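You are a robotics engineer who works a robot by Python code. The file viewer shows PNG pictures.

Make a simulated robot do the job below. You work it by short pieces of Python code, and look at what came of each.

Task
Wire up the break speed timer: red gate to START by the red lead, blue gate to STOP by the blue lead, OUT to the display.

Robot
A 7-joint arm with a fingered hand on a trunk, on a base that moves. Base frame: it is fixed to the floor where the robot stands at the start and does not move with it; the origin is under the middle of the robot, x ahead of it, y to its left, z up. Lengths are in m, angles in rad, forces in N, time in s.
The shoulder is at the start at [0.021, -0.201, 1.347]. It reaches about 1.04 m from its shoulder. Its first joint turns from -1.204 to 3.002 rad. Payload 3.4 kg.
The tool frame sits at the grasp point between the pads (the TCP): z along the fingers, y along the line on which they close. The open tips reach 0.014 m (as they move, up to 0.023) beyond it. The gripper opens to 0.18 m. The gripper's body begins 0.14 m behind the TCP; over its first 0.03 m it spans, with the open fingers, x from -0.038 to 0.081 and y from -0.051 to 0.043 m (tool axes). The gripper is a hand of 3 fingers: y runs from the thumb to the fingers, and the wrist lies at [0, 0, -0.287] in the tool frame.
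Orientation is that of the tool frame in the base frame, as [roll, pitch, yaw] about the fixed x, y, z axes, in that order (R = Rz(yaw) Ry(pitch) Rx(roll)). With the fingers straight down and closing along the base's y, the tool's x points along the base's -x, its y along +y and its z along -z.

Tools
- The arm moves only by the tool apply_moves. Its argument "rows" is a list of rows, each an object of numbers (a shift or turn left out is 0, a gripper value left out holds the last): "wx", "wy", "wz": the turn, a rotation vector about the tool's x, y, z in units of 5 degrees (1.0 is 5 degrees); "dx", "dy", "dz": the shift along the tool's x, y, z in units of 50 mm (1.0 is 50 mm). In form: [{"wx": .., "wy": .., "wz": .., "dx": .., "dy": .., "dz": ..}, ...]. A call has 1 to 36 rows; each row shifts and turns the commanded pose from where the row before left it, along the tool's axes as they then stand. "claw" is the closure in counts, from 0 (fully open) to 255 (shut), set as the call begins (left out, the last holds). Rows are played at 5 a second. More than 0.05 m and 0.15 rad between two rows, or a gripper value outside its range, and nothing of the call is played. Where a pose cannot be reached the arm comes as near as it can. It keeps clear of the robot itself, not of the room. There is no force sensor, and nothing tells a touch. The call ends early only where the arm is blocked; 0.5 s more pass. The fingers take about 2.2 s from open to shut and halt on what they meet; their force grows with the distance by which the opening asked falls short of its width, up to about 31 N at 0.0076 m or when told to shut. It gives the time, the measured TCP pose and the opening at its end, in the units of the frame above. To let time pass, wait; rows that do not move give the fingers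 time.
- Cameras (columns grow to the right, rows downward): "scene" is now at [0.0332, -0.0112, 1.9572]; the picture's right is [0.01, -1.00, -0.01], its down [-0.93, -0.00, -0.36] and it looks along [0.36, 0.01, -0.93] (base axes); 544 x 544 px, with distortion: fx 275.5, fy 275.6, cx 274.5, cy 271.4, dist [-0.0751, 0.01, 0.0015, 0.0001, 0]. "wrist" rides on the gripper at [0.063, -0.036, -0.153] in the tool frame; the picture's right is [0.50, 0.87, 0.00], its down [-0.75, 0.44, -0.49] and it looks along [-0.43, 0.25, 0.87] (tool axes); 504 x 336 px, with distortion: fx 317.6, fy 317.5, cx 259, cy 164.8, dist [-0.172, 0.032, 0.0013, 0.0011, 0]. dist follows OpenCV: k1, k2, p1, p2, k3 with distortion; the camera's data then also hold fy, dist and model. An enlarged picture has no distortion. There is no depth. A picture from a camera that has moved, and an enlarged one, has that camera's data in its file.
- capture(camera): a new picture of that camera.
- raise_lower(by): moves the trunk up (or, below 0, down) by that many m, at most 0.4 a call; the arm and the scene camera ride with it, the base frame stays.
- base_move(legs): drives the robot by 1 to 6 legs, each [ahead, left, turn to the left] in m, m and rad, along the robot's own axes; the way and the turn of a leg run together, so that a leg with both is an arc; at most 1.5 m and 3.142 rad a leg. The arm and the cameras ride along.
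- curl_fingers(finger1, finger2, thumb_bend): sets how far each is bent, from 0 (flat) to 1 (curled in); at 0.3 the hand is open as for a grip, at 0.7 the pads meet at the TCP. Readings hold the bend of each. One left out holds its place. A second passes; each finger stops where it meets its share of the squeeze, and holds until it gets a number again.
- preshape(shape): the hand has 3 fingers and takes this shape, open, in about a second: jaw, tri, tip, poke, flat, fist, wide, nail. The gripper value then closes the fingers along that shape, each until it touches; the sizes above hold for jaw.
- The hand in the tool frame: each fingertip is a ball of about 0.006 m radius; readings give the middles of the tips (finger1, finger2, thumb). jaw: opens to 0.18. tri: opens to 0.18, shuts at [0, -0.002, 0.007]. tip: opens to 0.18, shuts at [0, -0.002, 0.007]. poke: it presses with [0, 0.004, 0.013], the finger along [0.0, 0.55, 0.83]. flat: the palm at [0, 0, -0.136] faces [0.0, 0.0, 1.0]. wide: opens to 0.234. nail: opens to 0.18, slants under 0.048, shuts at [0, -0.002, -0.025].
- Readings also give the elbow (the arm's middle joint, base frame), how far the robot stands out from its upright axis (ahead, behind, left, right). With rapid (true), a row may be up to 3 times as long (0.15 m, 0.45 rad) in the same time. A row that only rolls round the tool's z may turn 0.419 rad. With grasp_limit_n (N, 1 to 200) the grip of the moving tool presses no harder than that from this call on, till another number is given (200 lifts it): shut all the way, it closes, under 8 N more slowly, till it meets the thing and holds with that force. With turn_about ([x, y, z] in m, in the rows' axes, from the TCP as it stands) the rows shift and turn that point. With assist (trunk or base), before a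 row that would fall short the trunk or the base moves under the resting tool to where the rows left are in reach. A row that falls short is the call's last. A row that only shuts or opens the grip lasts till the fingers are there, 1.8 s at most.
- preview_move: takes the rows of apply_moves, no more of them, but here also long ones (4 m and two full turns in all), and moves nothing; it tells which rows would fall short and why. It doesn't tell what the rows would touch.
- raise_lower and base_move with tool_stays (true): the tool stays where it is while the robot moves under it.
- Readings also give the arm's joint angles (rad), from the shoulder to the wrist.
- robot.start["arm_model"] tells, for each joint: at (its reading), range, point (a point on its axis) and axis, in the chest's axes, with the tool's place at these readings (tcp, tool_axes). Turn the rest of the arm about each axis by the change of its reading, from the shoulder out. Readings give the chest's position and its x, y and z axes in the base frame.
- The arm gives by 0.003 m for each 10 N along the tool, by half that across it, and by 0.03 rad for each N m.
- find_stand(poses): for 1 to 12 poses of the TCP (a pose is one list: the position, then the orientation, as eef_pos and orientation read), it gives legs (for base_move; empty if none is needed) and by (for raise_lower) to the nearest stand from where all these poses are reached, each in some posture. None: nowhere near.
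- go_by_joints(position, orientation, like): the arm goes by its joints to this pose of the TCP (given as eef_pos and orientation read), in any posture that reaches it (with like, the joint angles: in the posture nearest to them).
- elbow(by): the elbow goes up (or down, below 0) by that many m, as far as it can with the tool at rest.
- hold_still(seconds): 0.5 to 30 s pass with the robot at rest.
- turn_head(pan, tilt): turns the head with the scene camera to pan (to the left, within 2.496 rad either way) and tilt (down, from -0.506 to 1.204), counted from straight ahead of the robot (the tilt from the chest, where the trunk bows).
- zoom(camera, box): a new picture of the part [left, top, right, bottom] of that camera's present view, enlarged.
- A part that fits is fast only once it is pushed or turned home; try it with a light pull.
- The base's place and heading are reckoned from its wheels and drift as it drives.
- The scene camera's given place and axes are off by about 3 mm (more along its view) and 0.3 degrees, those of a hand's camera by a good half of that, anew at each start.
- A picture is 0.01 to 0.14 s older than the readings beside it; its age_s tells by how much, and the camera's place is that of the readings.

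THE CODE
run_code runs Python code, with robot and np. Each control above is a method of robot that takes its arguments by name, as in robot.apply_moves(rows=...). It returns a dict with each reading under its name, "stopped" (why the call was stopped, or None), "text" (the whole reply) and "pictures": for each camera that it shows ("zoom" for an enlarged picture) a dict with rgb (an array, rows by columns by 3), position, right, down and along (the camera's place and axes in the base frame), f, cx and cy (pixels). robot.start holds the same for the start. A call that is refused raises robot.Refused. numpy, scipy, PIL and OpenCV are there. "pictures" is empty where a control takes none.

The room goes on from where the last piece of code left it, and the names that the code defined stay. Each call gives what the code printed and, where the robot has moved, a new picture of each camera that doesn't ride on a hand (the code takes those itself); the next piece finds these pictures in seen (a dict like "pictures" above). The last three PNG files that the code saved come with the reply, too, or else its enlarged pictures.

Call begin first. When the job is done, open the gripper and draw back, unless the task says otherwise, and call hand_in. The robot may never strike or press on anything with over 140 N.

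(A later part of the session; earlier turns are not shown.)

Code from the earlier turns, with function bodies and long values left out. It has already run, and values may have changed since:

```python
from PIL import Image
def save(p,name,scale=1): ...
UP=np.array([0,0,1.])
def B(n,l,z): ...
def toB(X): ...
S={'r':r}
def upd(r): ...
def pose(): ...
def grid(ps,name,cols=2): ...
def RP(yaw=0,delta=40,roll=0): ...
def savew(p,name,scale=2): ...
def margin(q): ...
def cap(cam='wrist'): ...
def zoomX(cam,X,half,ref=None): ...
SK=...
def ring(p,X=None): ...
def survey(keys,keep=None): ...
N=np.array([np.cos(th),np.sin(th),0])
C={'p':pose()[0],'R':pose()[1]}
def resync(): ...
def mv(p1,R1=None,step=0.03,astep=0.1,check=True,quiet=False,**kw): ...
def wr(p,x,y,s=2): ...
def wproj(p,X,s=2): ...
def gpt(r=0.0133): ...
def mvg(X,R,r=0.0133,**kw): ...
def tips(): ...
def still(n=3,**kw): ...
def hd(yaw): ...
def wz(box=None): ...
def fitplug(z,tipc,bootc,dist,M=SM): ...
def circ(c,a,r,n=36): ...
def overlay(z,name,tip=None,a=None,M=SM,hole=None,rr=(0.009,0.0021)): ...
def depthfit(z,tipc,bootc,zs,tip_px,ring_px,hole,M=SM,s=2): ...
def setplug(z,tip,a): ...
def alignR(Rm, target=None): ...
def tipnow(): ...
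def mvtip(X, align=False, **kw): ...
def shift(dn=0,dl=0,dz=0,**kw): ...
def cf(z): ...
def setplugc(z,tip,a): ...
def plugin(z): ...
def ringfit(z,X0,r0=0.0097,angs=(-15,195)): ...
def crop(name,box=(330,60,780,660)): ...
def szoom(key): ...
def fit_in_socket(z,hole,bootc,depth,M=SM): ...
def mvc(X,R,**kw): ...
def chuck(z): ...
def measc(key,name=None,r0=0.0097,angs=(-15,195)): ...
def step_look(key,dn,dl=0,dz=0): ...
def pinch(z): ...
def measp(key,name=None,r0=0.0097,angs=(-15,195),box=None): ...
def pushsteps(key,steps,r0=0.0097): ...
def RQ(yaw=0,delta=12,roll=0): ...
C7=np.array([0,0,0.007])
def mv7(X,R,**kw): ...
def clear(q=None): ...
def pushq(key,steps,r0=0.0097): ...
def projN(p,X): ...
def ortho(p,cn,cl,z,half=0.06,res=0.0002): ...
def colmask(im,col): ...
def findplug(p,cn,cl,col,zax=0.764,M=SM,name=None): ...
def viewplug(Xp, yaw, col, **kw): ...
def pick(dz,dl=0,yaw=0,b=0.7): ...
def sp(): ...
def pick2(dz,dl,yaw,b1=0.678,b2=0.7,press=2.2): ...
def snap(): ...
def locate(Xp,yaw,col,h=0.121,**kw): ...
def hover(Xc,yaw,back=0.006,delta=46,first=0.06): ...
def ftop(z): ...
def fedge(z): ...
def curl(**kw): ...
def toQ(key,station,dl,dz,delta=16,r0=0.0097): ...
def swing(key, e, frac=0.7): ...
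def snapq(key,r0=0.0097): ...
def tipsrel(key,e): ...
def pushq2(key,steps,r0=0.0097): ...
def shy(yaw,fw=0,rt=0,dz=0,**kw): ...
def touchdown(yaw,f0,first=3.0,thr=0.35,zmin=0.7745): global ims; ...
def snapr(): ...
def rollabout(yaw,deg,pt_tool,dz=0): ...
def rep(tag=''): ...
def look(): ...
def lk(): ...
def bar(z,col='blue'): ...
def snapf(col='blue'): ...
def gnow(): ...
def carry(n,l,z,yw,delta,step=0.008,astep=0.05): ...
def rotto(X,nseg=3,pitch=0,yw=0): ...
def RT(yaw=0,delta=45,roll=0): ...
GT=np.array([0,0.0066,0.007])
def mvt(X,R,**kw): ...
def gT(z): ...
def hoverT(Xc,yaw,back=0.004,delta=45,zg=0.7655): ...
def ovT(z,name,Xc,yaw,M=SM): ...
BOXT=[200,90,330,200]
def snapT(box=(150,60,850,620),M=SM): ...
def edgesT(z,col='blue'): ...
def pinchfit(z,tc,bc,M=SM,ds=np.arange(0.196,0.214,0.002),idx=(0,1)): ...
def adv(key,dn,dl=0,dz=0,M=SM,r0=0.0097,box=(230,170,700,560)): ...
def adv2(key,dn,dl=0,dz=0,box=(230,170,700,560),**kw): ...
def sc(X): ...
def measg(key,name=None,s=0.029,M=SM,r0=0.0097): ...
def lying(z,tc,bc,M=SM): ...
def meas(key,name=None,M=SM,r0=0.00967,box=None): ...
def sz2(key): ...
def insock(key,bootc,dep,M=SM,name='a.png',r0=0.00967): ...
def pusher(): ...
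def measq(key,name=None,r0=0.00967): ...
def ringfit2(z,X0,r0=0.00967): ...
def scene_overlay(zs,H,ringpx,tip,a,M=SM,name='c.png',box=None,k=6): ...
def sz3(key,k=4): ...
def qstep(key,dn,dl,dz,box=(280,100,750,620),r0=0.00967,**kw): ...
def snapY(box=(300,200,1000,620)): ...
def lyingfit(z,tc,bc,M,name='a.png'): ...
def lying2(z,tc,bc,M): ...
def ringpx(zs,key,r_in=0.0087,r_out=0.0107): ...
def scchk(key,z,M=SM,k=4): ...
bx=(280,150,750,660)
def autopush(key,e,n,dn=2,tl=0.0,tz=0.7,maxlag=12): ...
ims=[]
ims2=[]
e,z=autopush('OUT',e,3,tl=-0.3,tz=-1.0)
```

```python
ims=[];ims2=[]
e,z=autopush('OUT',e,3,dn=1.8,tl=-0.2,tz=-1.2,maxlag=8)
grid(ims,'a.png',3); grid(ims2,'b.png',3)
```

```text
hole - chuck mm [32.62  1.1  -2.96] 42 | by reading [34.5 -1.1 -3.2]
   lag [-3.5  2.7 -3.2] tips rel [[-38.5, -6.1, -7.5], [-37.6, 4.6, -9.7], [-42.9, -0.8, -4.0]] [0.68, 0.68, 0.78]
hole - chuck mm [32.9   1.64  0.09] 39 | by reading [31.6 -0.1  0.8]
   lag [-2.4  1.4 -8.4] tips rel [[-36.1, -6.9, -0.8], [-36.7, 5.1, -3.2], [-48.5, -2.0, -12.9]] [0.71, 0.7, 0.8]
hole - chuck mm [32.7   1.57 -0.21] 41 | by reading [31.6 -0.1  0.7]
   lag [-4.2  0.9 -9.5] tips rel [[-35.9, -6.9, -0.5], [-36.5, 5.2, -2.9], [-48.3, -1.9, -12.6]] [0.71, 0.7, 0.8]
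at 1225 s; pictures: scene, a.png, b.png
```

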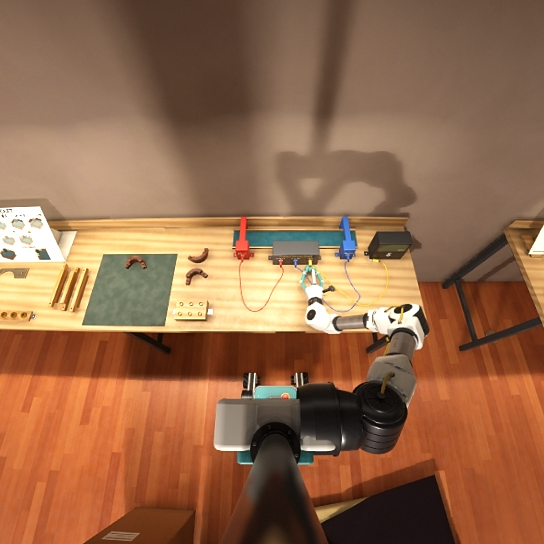

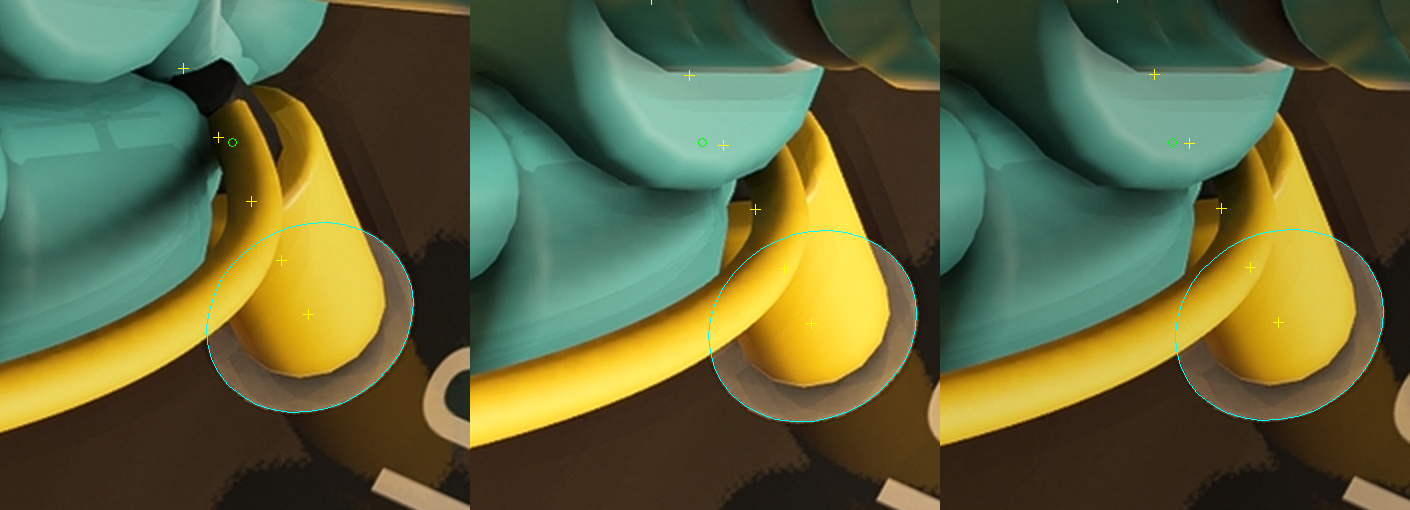

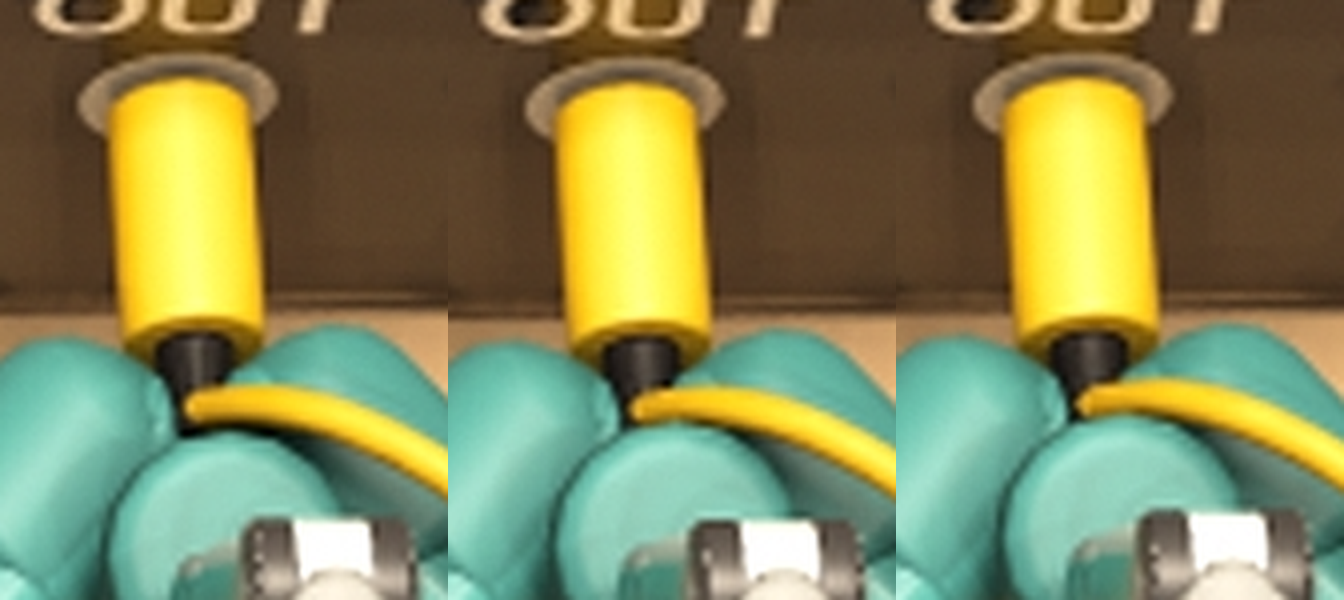

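```python
ims=[];ims2=[]
e,z=qstep('OUT',-4,0,-7,box=bx)
e,z=qstep('OUT',-5,0.5,-3,box=bx)
e,z=qstep('OUT',-10,0,-1,box=bx)
grid(ims,'a.png',3); grid(ims2,'b.png',3)
```

```text
hole - chuck mm [33.19  1.17  2.01] 42 | by reading [32.   0.8  4.2]
   lag [-0.6 -0.  -6. ] tips rel [[-36.5, -6.7, -0.5], [-36.6, 5.1, -2.9], [-48.8, -1.5, -14.8]] [0.71, 0.7, 0.8]
hole - chuck mm [34.29  1.25  3.29] 50 | by reading [34.2  0.4  4.8]
   lag [ 2.1 -0.1 -3.6] tips rel [[-38.4, -6.4, -2.3], [-38.2, 4.7, -3.9], [-49.8, -1.5, -16.2]] [0.71, 0.71, 0.8]
hole - chuck mm [44.29  0.11  0.84] 48 | by reading [44.  -1.7  2.1]
   lag [ 2.3  2.  -0. ] tips rel [[-47.8, -1.0, 7.9], [-47.3, 3.4, 8.0], [-59.7, -0.4, -13.8]] [0.73, 0.73, 0.8]
at 1228 s; pictures: scene, a.png, b.png
```

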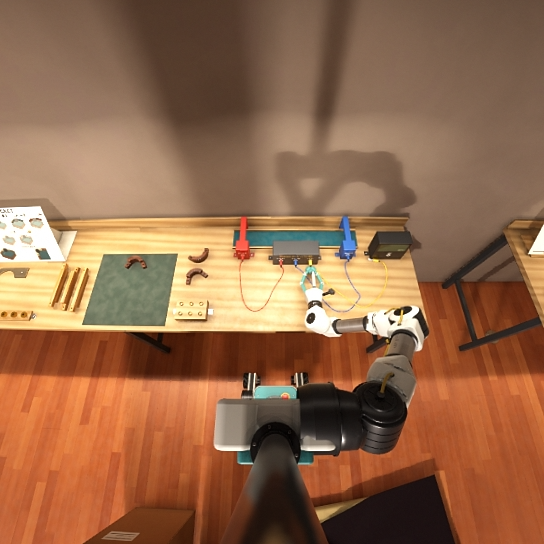

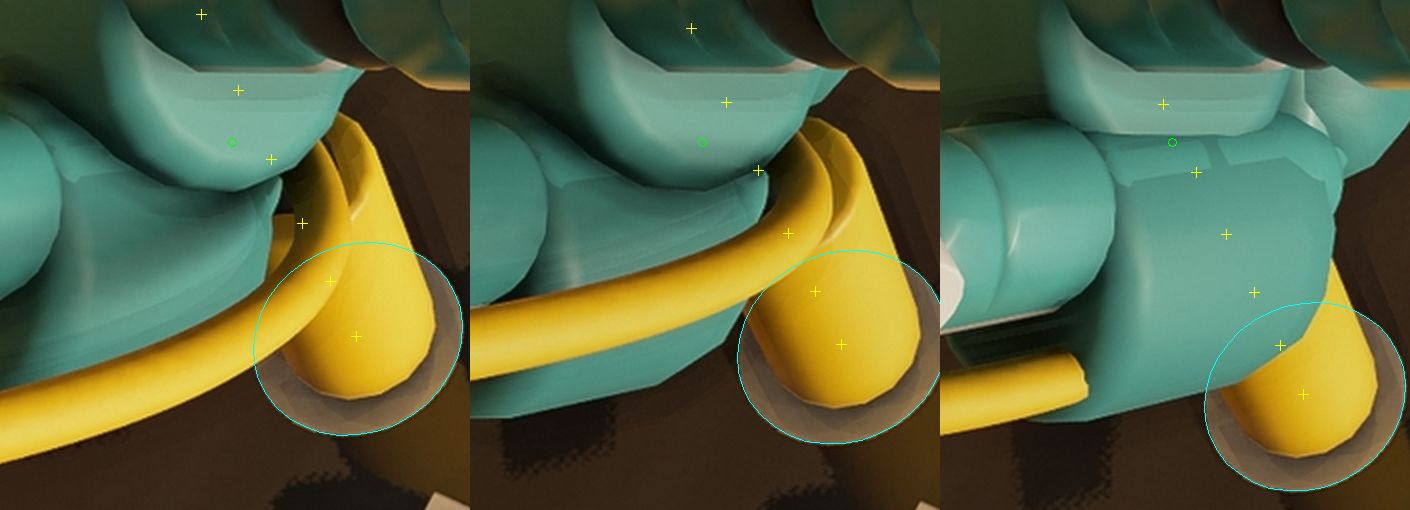

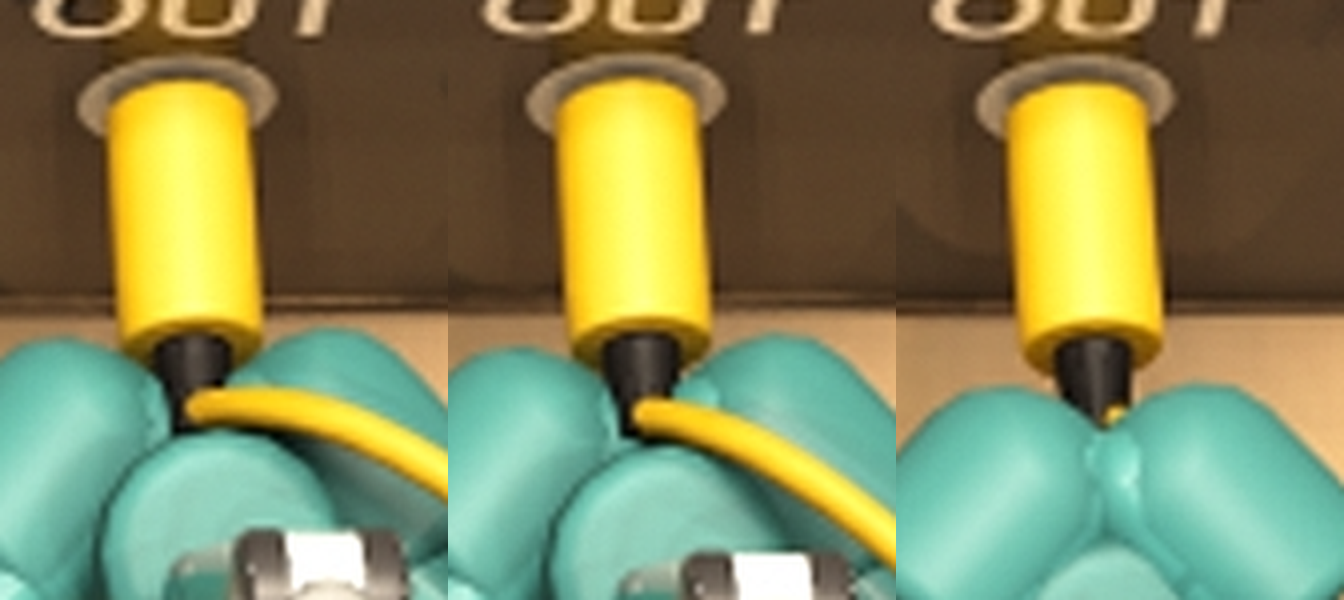

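```python
shift(-10,0,0,quiet=True); shift(-4,0,18,step=0.005,quiet=True); shift(0,0,22,step=0.008)
curl(finger1=0.60,finger2=0.60); curl(thumb_bend=0.642); curl(finger1=0.642,finger2=0.642); rep()
pusher()
ims=[];ims2=[]
e,z=qstep('OUT',0,0,0,box=bx)
e,z=qstep('OUT',e[0]-55,e[1],-22,box=bx)
e,z=qstep('OUT',e[0]-54,e[1],-11,box=bx); t=tipsrel('OUT',e)[2]
e,z=qstep('OUT',e[0]-49,0-t[1],2.0-t[2],box=bx); t=tipsrel('OUT',e)[2]
e,z=qstep('OUT',e[0]-44,np.clip(0-t[1],-1,1),np.clip(2.0-t[2],-1,1),box=bx)
grid(ims[1:],'a.png',4); grid(ims2[1:],'b.png',4)
```

```text
at [ 0.6158 -0.1692  0.8457] err mm [ 1.9  0.8 -0.3] ang [-0.06  0.37 -0.15] q [ 0.97  0.72 -2.13  1.64 -0.66 -1.25 -0.81] w 0.0109
 fingers [0.64, 0.64, 0.64] [[0.0168, 0.0101, 0.0059], [-0.017, 0.0104, 0.0068], [0.0009, -0.0203, 0.0071]] sp 34.3 w 0.0189
.70 fingers [0.7, 0.7, 0.7] [[0.0069, 0.0031, 0.0082], [-0.0057, 0.004, 0.0078], [-0.0004, -0.0069, 0.0067]] sp 12.5 w 0.0
.74 fingers [0.71, 0.71, 0.71] [[0.0046, 0.0036, 0.0048], [-0.0049, 0.0037, 0.0052], [0.0007, -0.0055, 0.0066]] sp 10.1 w 0.0
.80 fingers [0.7, 0.7, 0.73] [[0.0046, 0.0071, 0.0052], [-0.005, 0.0067, 0.005], [0.0, 0.0007, 0.0046]] sp 7.9 w 0.0
 fingers [0.7, 0.7, 0.73] [[0.0046, 0.0071, 0.0052], [-0.005, 0.0067, 0.005], [0.0, 0.0007, 0.0046]] sp 7.9 w 0.0
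hole - chuck mm [ 59.74   0.34 -39.84] 36 | by reading [ 57.2  -0.2 -38.6]
   lag [3.1 0.5 0.8] tips rel [[-63.6, -4.9, 33.6], [-63.6, 4.7, 34.0], [-62.2, -0.3, 39.9]] [0.7, 0.7, 0.73]
hole - chuck mm [ 54.01   0.07 -16.7 ] 46 | by reading [ 53.5  -1.7 -15.9]
   lag [2.1 1.6 0.1] tips rel [[-57.9, -4.7, 10.5], [-57.9, 4.9, 10.9], [-56.5, -0.1, 16.8]] [0.7, 0.7, 0.73]
hole - chuck mm [55.13 -0.07 -6.62] 37 | by reading [53.7 -0.5 -3. ]
   lag [ 1.9  0.4 -1.8] tips rel [[-59.0, -4.5, 0.4], [-59.0, 5.1, 0.8], [-57.6, 0.1, 6.7]] [0.7, 0.7, 0.73]
hole - chuck mm [50.24  0.05 -1.27] 37 | by reading [49.  -1.8  0.1]
   lag [ 0.5  1.7 -0.2] tips rel [[-54.1, -4.6, -5.0], [-54.1, 5.0, -4.5], [-52.7, -0.0, 1.3]] [0.7, 0.7, 0.73]
hole - chuck mm [42.47 -0.41 -1.26] 42 | by reading [42.1 -1.8 -0.5]
   lag [ 1.1  1.7 -0.3] tips rel [[-46.3, -4.2, -5.0], [-46.4, 5.4, -4.5], [-45.6, 0.8, 0.9]] [0.7, 0.7, 0.74]
at 1242 s; pictures: scene, a.png, b.png
```

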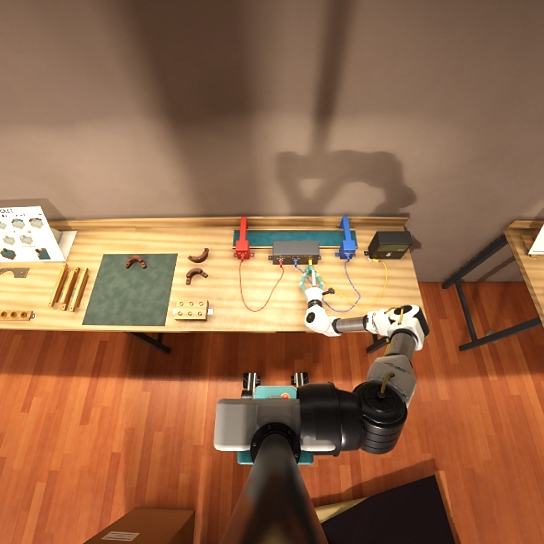

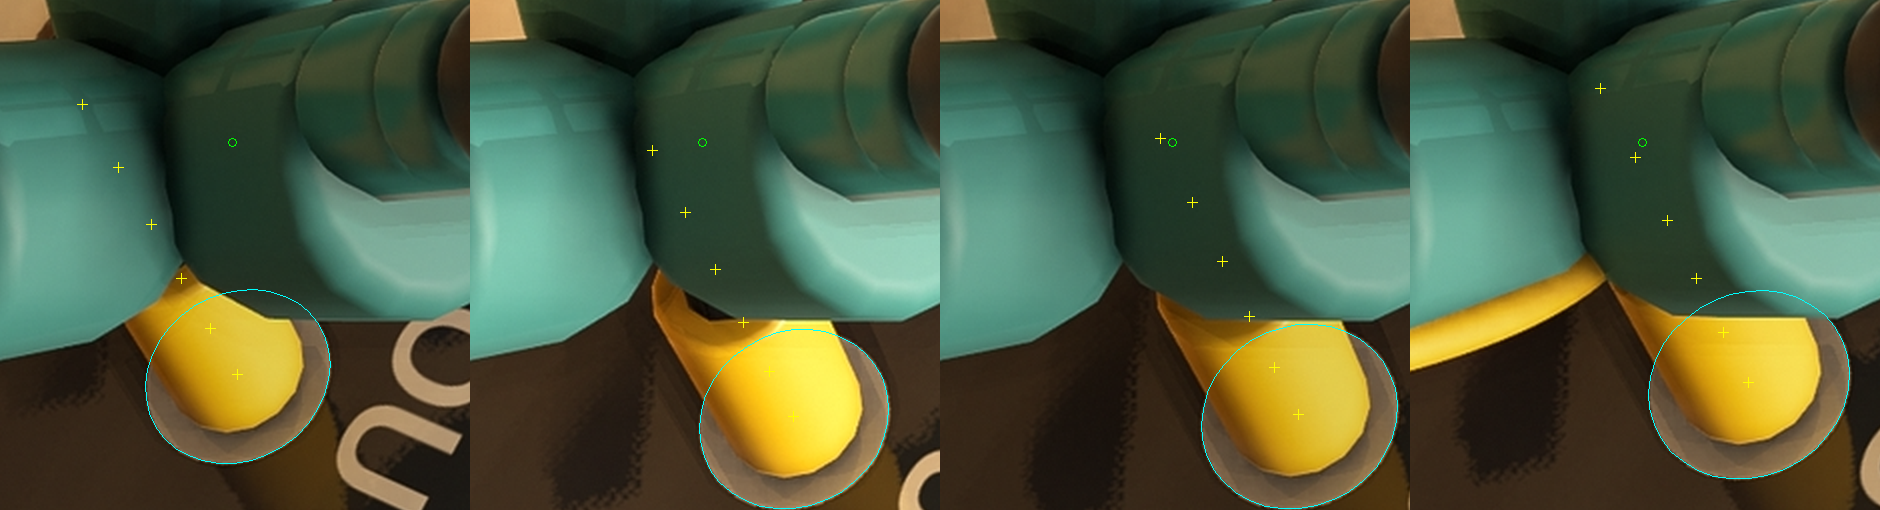

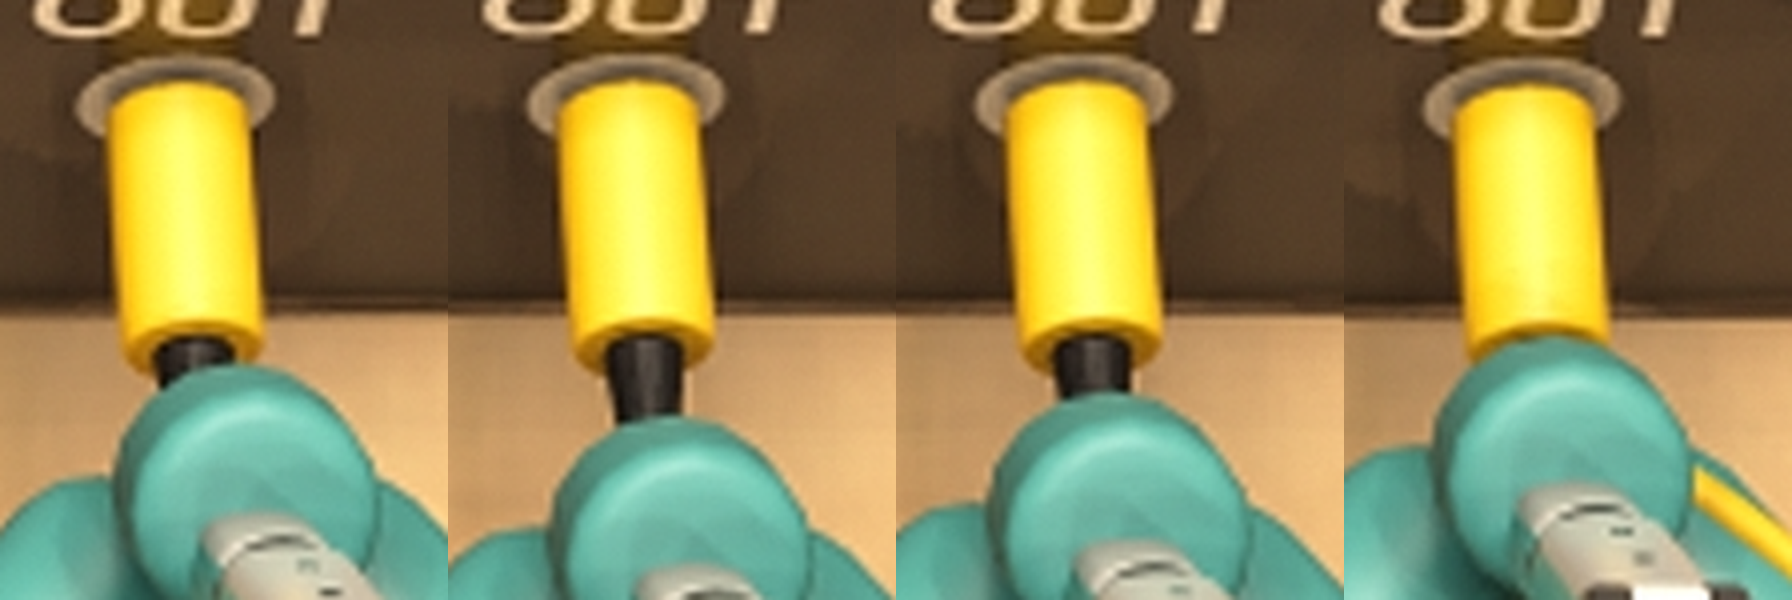

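```python
ims=[];ims2=[]
e,z=qstep('OUT',-2.5,-0.6,2.0,box=bx)
e,z=autopush('OUT',e,4,dn=2.2,tl=0,tz=2.5,maxlag=8)
grid(ims[1:],'a.png',4); grid(ims2[1:],'b.png',4)
```

```text
hole - chuck mm [43.39  0.57 -3.65] 41 | by reading [42.6 -0.4 -2.3]
   lag [ 3.2  0.9 -0.5] tips rel [[-47.2, -5.2, -2.6], [-47.3, 4.4, -2.2], [-46.5, -0.2, 3.3]] [0.7, 0.7, 0.74]
hole - chuck mm [42.69  0.63 -3.35] 39 | by reading [41.5 -1.  -2.5]
   lag [2.  1.4 0.1] tips rel [[-46.5, -5.2, -2.9], [-46.6, 4.4, -2.5], [-45.8, -0.2, 3.0]] [0.7, 0.7, 0.74]
hole - chuck mm [42.25  0.41 -2.89] 43 | by reading [41.1 -1.2 -2. ]
   lag [ 0.3  1.4 -0.2] tips rel [[-46.1, -5.0, -3.3], [-46.6, 5.0, -4.7], [-46.3, 0.3, 3.1]] [0.7, 0.7, 0.74]
hole - chuck mm [41.55  0.28 -2.87] 42 | by reading [39.9 -0.6 -2. ]
   lag [-0.8  1.   0.1] tips rel [[-46.2, -5.5, -4.4], [-45.9, 5.1, -4.7], [-45.8, 0.0, 1.8]] [0.7, 0.7, 0.75]
hole - chuck mm [39.67  0.15 -2.02] 40 | by reading [39.3 -1.6 -1.2]
   lag [-2.4  2.  -1.5] tips rel [[-44.3, -5.4, -5.2], [-45.2, 5.4, -6.9], [-44.7, -0.2, -0.3]] [0.69, 0.69, 0.75]
at 1245 s; pictures: scene, a.png, b.png
```

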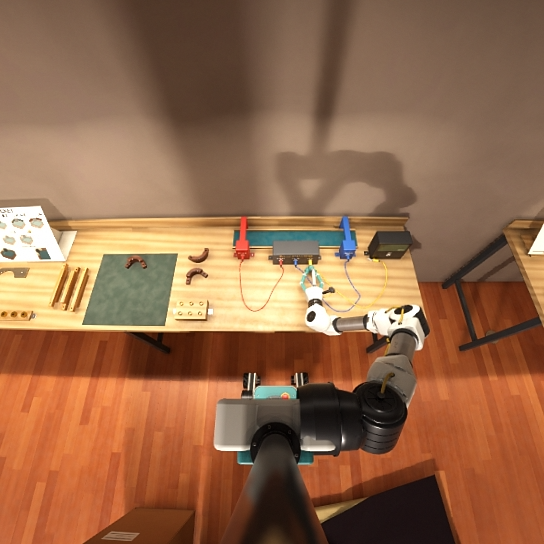

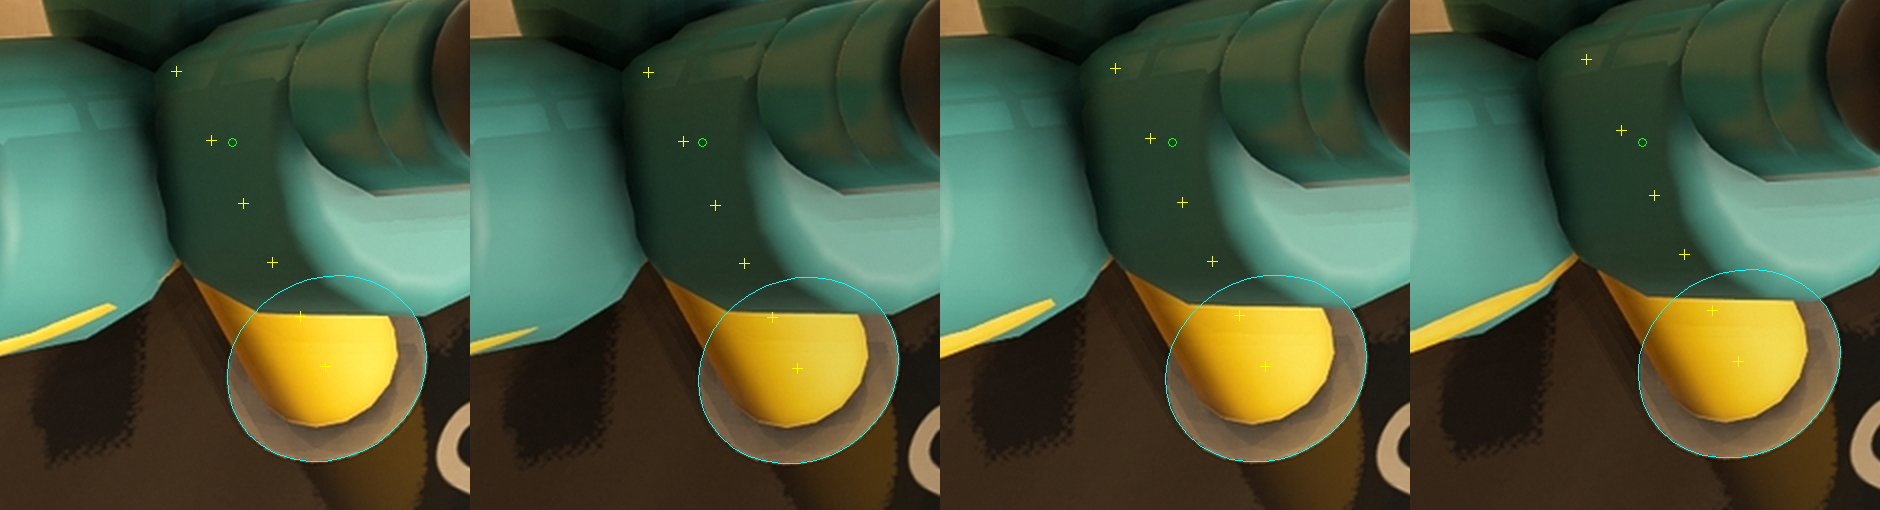

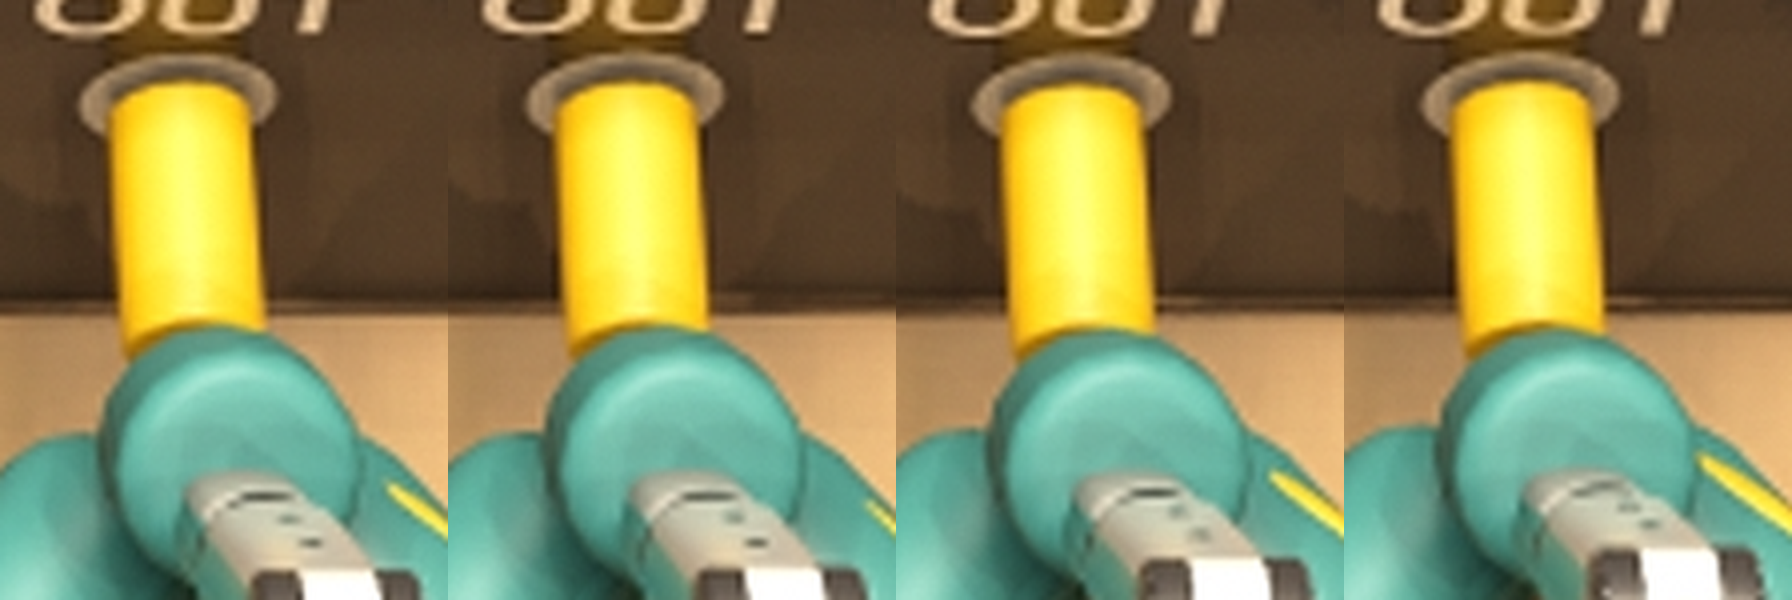

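```python
ims=[];ims2=[]
e,z=qstep('OUT',1.5,-0.7,2.0,box=bx)
e,z=qstep('OUT',1.8,-0.4,1.5,box=bx)
grid(ims,'a.png',2); grid(ims2,'b.png',2)
```

```text
hole - chuck mm [38.49  0.77 -3.15] 41 | by reading [38.8  0.1 -2.5]
   lag [-3.4  1.  -2.2] tips rel [[-43.4, -5.8, -5.7], [-44.0, 4.8, -5.7], [-43.9, -0.2, 1.5]] [0.69, 0.69, 0.76]
hole - chuck mm [37.83  1.2  -4.36] 38 | by reading [36.6  0.4 -4.2]
   lag [-3.   1.1 -2. ] tips rel [[-42.7, -6.2, -4.5], [-43.4, 4.4, -4.5], [-43.3, -0.6, 2.7]] [0.69, 0.69, 0.76]
at 1246 s; pictures: scene, a.png, b.png
```

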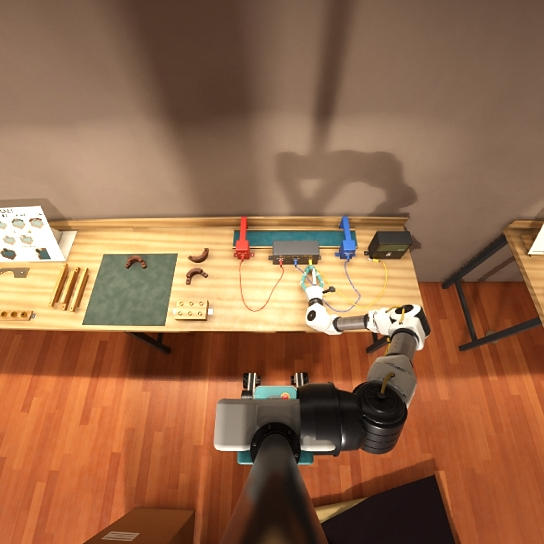

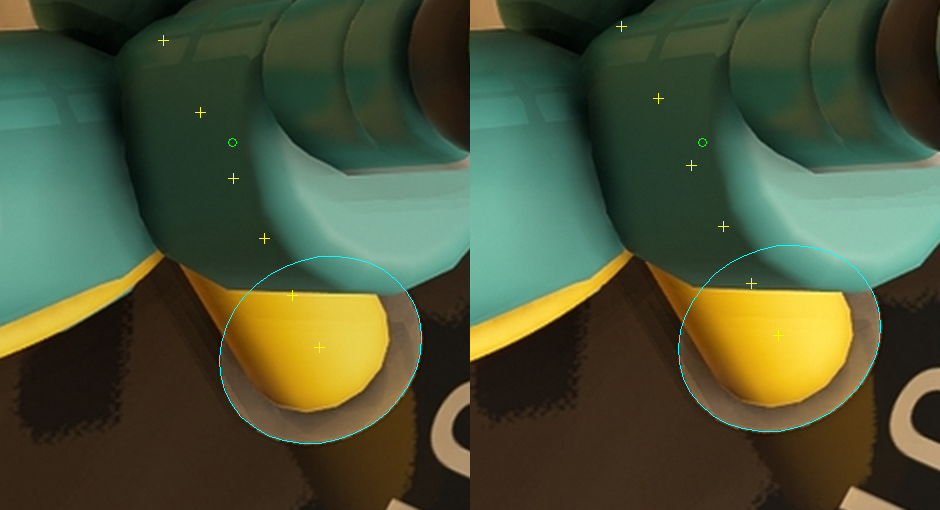

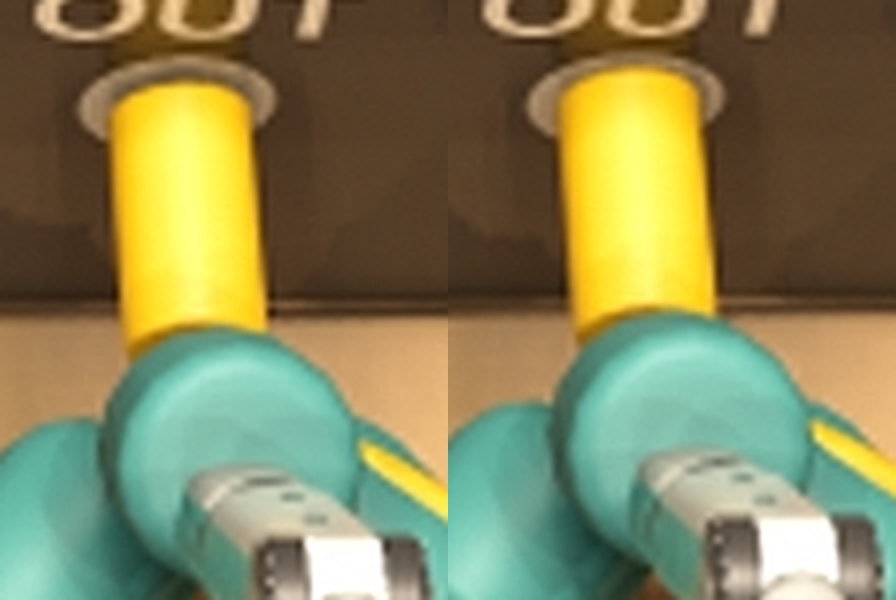

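```python
ims=[];ims2=[]
e,z=qstep('OUT',1.3,0.3,0.2,box=bx)
e,z=qstep('OUT',-4,0.6,-1.5,box=bx)
e,z=qstep('OUT',-6,0.6,-2,box=bx)
e,z=qstep('OUT',-9,0,-0.5,box=bx)
grid(ims,'a.png',4); grid(ims2,'b.png',4)
```

```text
hole - chuck mm [35.6   1.12 -6.14] 38 | by reading [35.9 -0.1 -5.7]
   lag [-3.6  1.3 -0.7] tips rel [[-41.5, -5.9, -4.0], [-40.6, 2.9, -3.5], [-43.7, -1.3, 0.2]] [0.69, 0.69, 0.77]
hole - chuck mm [37.15  0.89 -4.92] 40 | by reading [36.5  0.2 -2.8]
   lag [-0.2  0.5 -2.1] tips rel [[-42.1, -6.1, -3.9], [-41.4, 4.1, -3.9], [-43.3, -1.2, 2.0]] [0.69, 0.69, 0.76]
hole - chuck mm [40.87  0.84 -4.84] 40 | by reading [40.  -0.3 -3.7]
   lag [2.3 0.3 0.8] tips rel [[-45.4, -6.0, -3.3], [-46.2, 4.4, -3.0], [-47.0, -1.0, 1.9]] [0.69, 0.69, 0.76]
hole - chuck mm [51.27  1.03 -3.89] 37 | by reading [49.1 -0.7 -2. ]
   lag [ 2.2  0.8 -0.4] tips rel [[-55.8, -6.2, -4.2], [-56.6, 4.2, -4.0], [-57.4, -1.2, 1.0]] [0.69, 0.69, 0.76]
at 1250 s; pictures: scene, a.png, b.png
```

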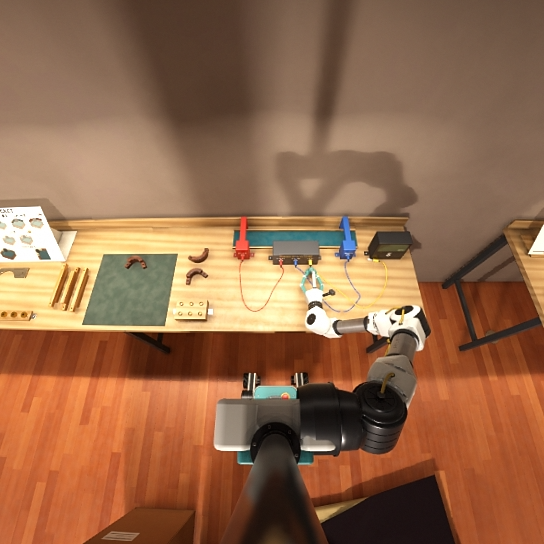

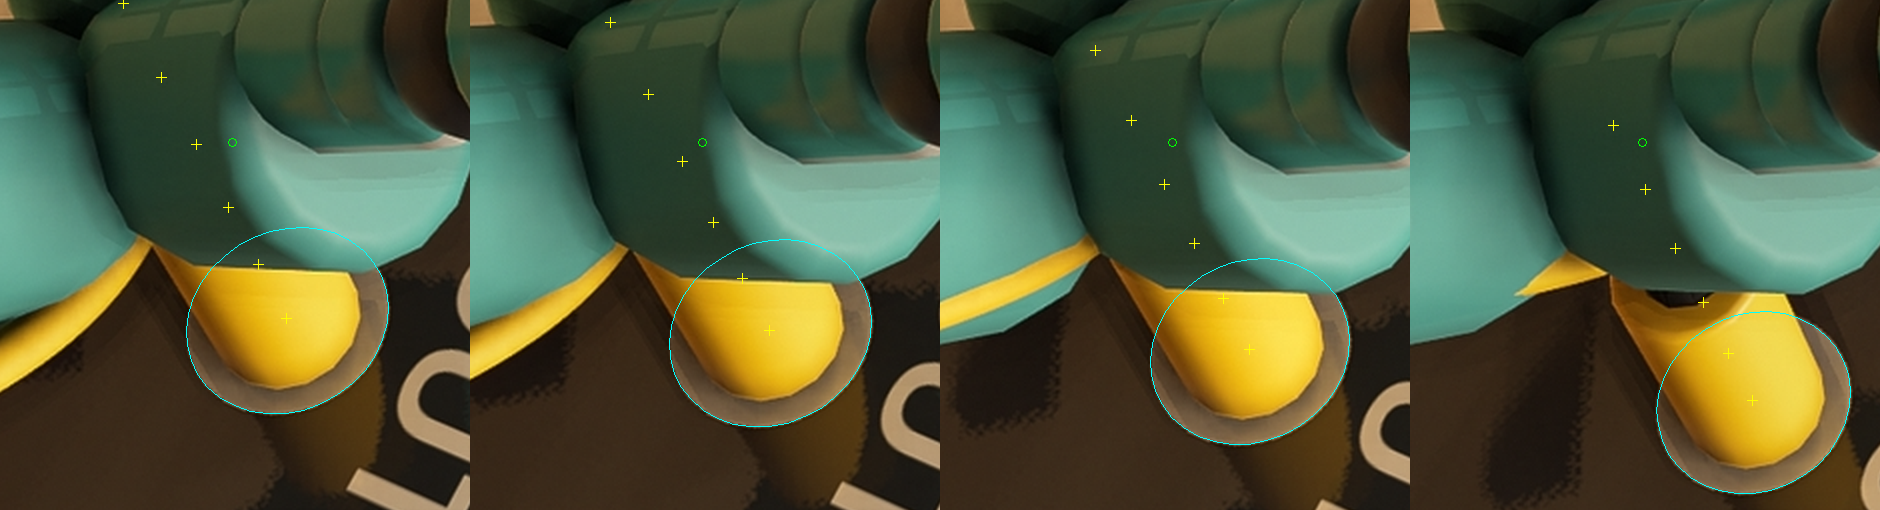

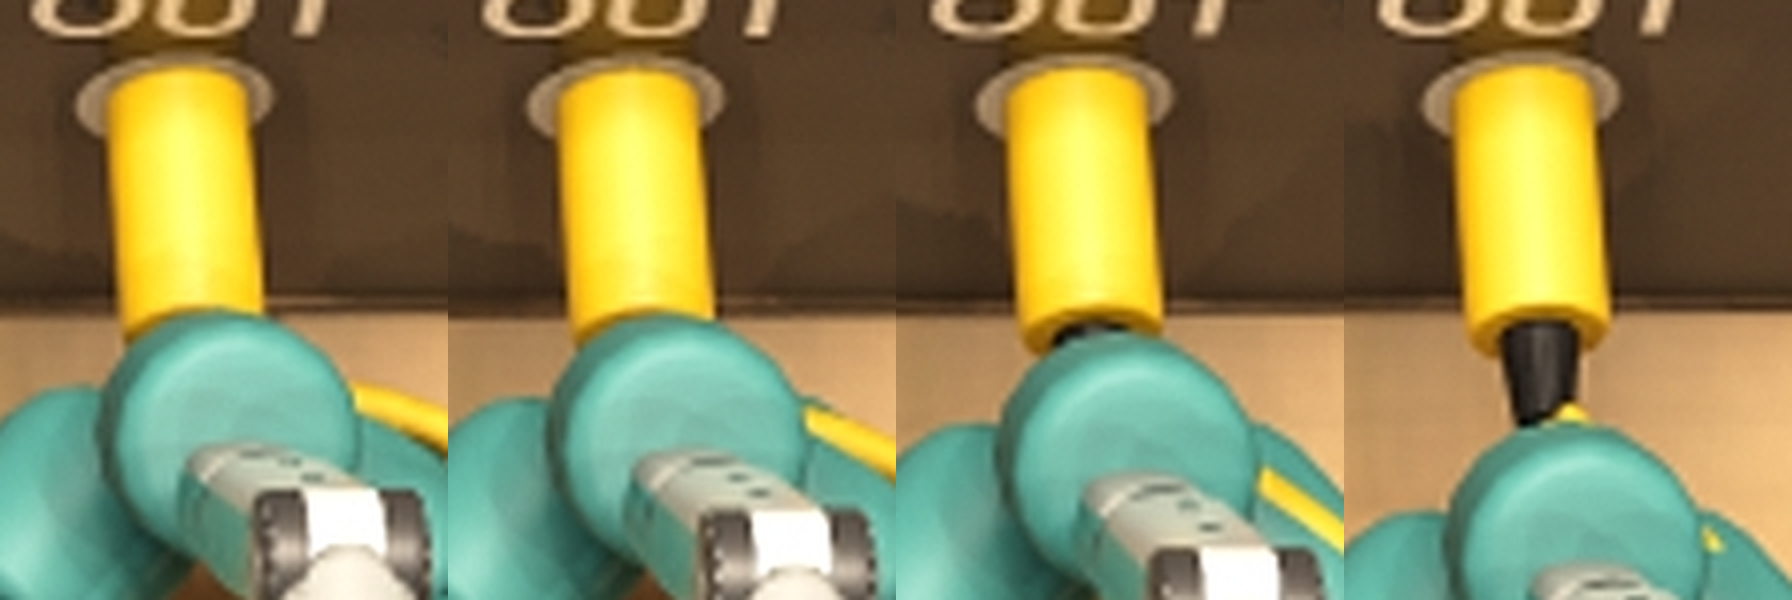

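```python
shift(-8,0,3,quiet=True); shift(-5,0,20,step=0.006,quiet=True); shift(-5,0,40,step=0.012)
curl(thumb_bend=0.70); curl(finger1=0.62,finger2=0.62,thumb_bend=0.62); rep()
mv7(B(0.56,-0.20,0.95),RQ(0,45),step=0.02)
curl(finger1=0.52,finger2=0.52); curl(thumb_bend=1.0); rep()
mv7(B(0.52,-0.18,0.99),RP(20,75),step=0.02); print(clear())
zs=zoomX('scene',B(0.60,-0.46,0.76),50); save(zs,'c.png')
zs=zoomX('scene',B(0.68,-0.48,0.76),22); save(zs,'b.png')
im,nn,ll=ortho(zs,0.67,-0.48,0.766,half=0.08,res=0.0002); Image.fromarray(im).save('a.png')
```

```text
at [ 0.6073 -0.1695  0.8721] err mm [ 2.4  0.4 -1.5] ang [-0.06  0.37 -0.15] q [ 1.01  0.76 -2.14  1.74 -0.65 -1.28 -0.86] w 0.0
 fingers [0.62, 0.62, 0.62] [[0.021, 0.0122, 0.0082], [-0.0211, 0.0126, 0.0071], [-0.0002, -0.0245, 0.0071]] sp 42.4 w 0.0271
at [ 0.5562 -0.1998  0.9541] err mm [ 1.2  0.2 -0.8] ang [ 0.23 -0.01 -0.04] q [ 1.36  1.03 -2.12  2.28  0.1  -1.17 -1.34] w 0.0271
 fingers [0.52, 0.52, 0.99] [[0.0397, 0.0227, 0.0078], [-0.0398, 0.0235, 0.0072], [0.0, 0.0533, -0.0366]] sp 67.0 w 0.0517
at [ 0.5218 -0.1792  0.9964] err mm [ 3.5  1.4 -0.4] ang [-0.06  0.13 -0.14] q [ 1.35  1.   -1.57  2.26  1.14 -1.35 -0.1 ] w 0.0526
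{'block': array([ 0.387, -0.178,  1.263]), 'ax6': array([ 0.94, -0.28,  0.21]), 'wrist': array([ 0.449, -0.197,  1.277]), 'fore': array([ 0.314, -0.408,  1.281]), 'elbow': array([ 0.25 , -0.506,  1.296])}
at 1264 s; pictures: scene, c.png, b.png, a.png
```

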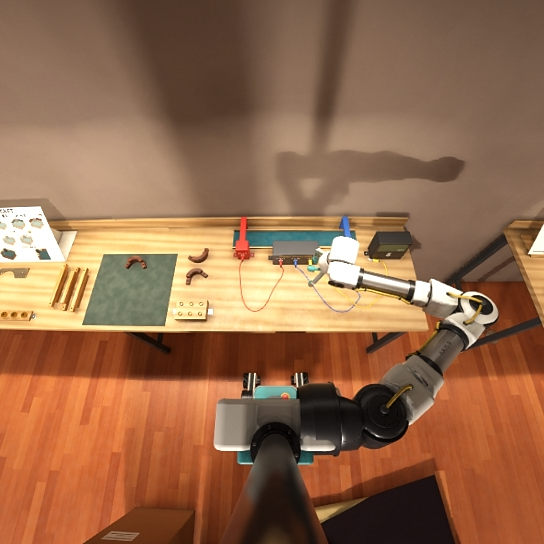

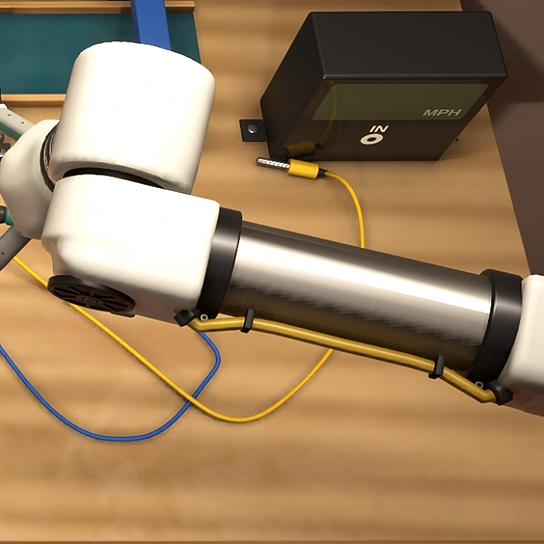

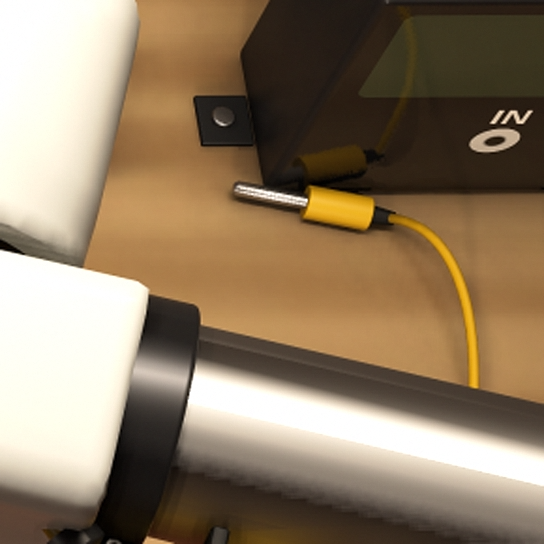

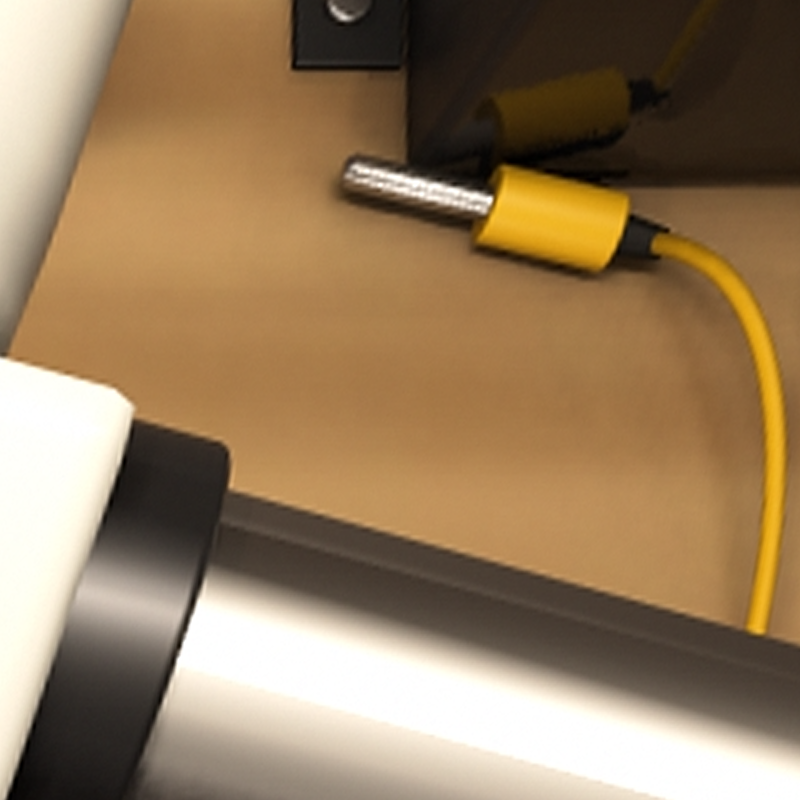

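```python
sh=np.array([0.021,-0.201,1.347]); print(toB(sh), {k:v for k,v in S['r'].items() if k not in ('text','pictures')})
def wd(X,R,ref=GT): 
    w=X-R@ref+R@np.array([0,0,-0.287]); return toB(w).round(3),round(np.linalg.norm(w-sh),3),round(np.linalg.norm(w-sh+UP*0.1),3)
print('pin pinch',wd(B(0.502,-0.352,0.77),RT(108.5,45)))
print('blue RT',wd(SK['blue']-N*0.025,RT(0,45)),'RQ',wd(SK['blue']-N*0.03,RQ(0,17),C7))
print('IN RT',wd(SK['IN']-N*0.033,RT(0,45)),'RQ',wd(SK['IN']-N*0.03,RQ(0,17),C7))
print('sweep',wd(B(0.62,-0.52,0.77),RT(0,45)),wd(B(0.44,-0.60,0.77),RT(0,45)),wd(B(0.6,-0.555,0.77),RT(20,45)))
```

```text
[-0.085  -0.1833  1.347 ] {'stopped': None, 'time_s': 1263.5, 'eef_pos': [0.5399, 0.1137, 0.9964], 'orientation': [3.01, 0.224, -2.795], 'width': 0.0526, 'shape': 'fingers', 'bend': [0.52, 0.52, 1.0], 'fingertips': [[0.0397, 0.0227, 0.0078], [-0.0398, 0.0235, 0.0072], [0.0, 0.0533, -0.038]], 'joint angles': [1.347, 1.004, -1.574, 2.26, 1.136, -1.347, -0.099], 'elbow': [0.4745, -0.3079, 1.2949], "joints allow a turn about the tool's z of": [3.142, -2.967], 'trunk travel left (down, up)': [-0.453, 0.089], 'robot x, y, heading': [0.0014, -0.0023, 0.539], 'stands out': [0.585, 0.271, 0.254, 0.582], 'chest position': [0.007, -0.0023, 1.3478], 'chest axes': [[0.8583, 0.513, -0.0066], [-0.513, 0.8584, 0.0046], [0.008, -0.0005, 1.0]], 'head pan, tilt': [-0.002, 1.1]}
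pin pinch (array([ 0.569, -0.554,  0.973]), np.float64(0.84), np.float64(0.8))
blue RT (array([ 0.474, -0.354,  1.009]), np.float64(0.676), np.float64(0.632)) RQ (array([ 0.401, -0.354,  0.891]), np.float64(0.688), np.float64(0.626))
IN RT (array([ 0.467, -0.555,  1.009]), np.float64(0.746), np.float64(0.707)) RQ (array([ 0.401, -0.555,  0.891]), np.float64(0.763), np.float64(0.708))
sweep (array([ 0.407, -0.52 ,  0.973]), np.float64(0.704), np.float64(0.656)) (array([ 0.227, -0.6  ,  0.973]), np.float64(0.641), np.float64(0.588)) (array([ 0.4  , -0.628,  0.973]), np.float64(0.757), np.float64(0.713))
at 1264 s; pictures: none, as the robot has not moved
```

```python
still(1,grasp_limit_n=6); curl(finger1=0.688,finger2=0.688)
mvt(B(0.54,-0.36,0.95),RT(5,55),step=0.02); print(clear())
Gs=B(0.615,-0.510,0.7655)
mvt(Gs+UP*0.11-N*0.02,RT(0,45),step=0.02); print(clear())
mvt(Gs+UP*0.06,RT(0,45),step=0.02)
b=pose()[0]-C['p']; mvt(Gs+UP*0.02-b,RT(0,45),step=0.012); upd(robot.hold_still(seconds=0.5)); print(clear())
p=cap(); savew(p,'a.png'); z=wz(BOXT); print(toB(gT(z)))
zs=zoomX('scene',B(0.60,-0.50,0.76),45); save(zs,'c.png')
```

```text
at [ 0.5314 -0.3593  0.9528] err mm [0.8 1.5 0.9] ang [-0.31  0.28 -0.14] q [ 0.93  1.44 -1.5   2.25  0.54 -0.85  1.13] w 0.0518
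{'block': array([ 0.315, -0.342,  1.157]), 'ax6': array([ 0.78, -0.36,  0.52]), 'wrist': array([ 0.366, -0.366,  1.191]), 'fore': array([ 0.174, -0.518,  1.245]), 'elbow': array([ 0.088, -0.578,  1.3  ])}
at [ 0.586  -0.5103  0.8763] err mm [ 0.6 -0.3  0.5] ang [-0.17  0.22 -0.01] q [ 0.77  1.41 -1.54  1.71  0.04 -0.31  1.52] w 0.0518
{'block': array([ 0.335, -0.501,  1.036]), 'ax6': array([ 0.71, -0.04,  0.71]), 'wrist': array([ 0.382, -0.503,  1.083]), 'fore': array([ 0.17 , -0.573,  1.197]), 'elbow': array([ 0.086, -0.576,  1.279])}
at [ 0.6069 -0.5108  0.8269] err mm [ 1.6 -0.8  1.1] ang [-0.23  0.1  -0.07] q [ 0.67  1.29 -1.46  1.53 -0.06 -0.25  1.6 ] w 0.0518
at [ 0.6054 -0.5107  0.7843] err mm [ 1.5 -1.5 -0.4] ang [-0.23  0.1  -0.07] q [ 0.51  1.2  -1.31  1.41 -0.19 -0.21  1.66] w 0.0518
{'block': array([ 0.353, -0.51 ,  0.944]), 'ax6': array([0.7 , 0.09, 0.7 ]), 'wrist': array([ 0.4  , -0.503,  0.991]), 'fore': array([ 0.189, -0.557,  1.115]), 'elbow': array([ 0.11 , -0.548,  1.202])}
[ 0.6153 -0.5106  0.7862]
at 1274 s; pictures: scene, a.png, c.png
```

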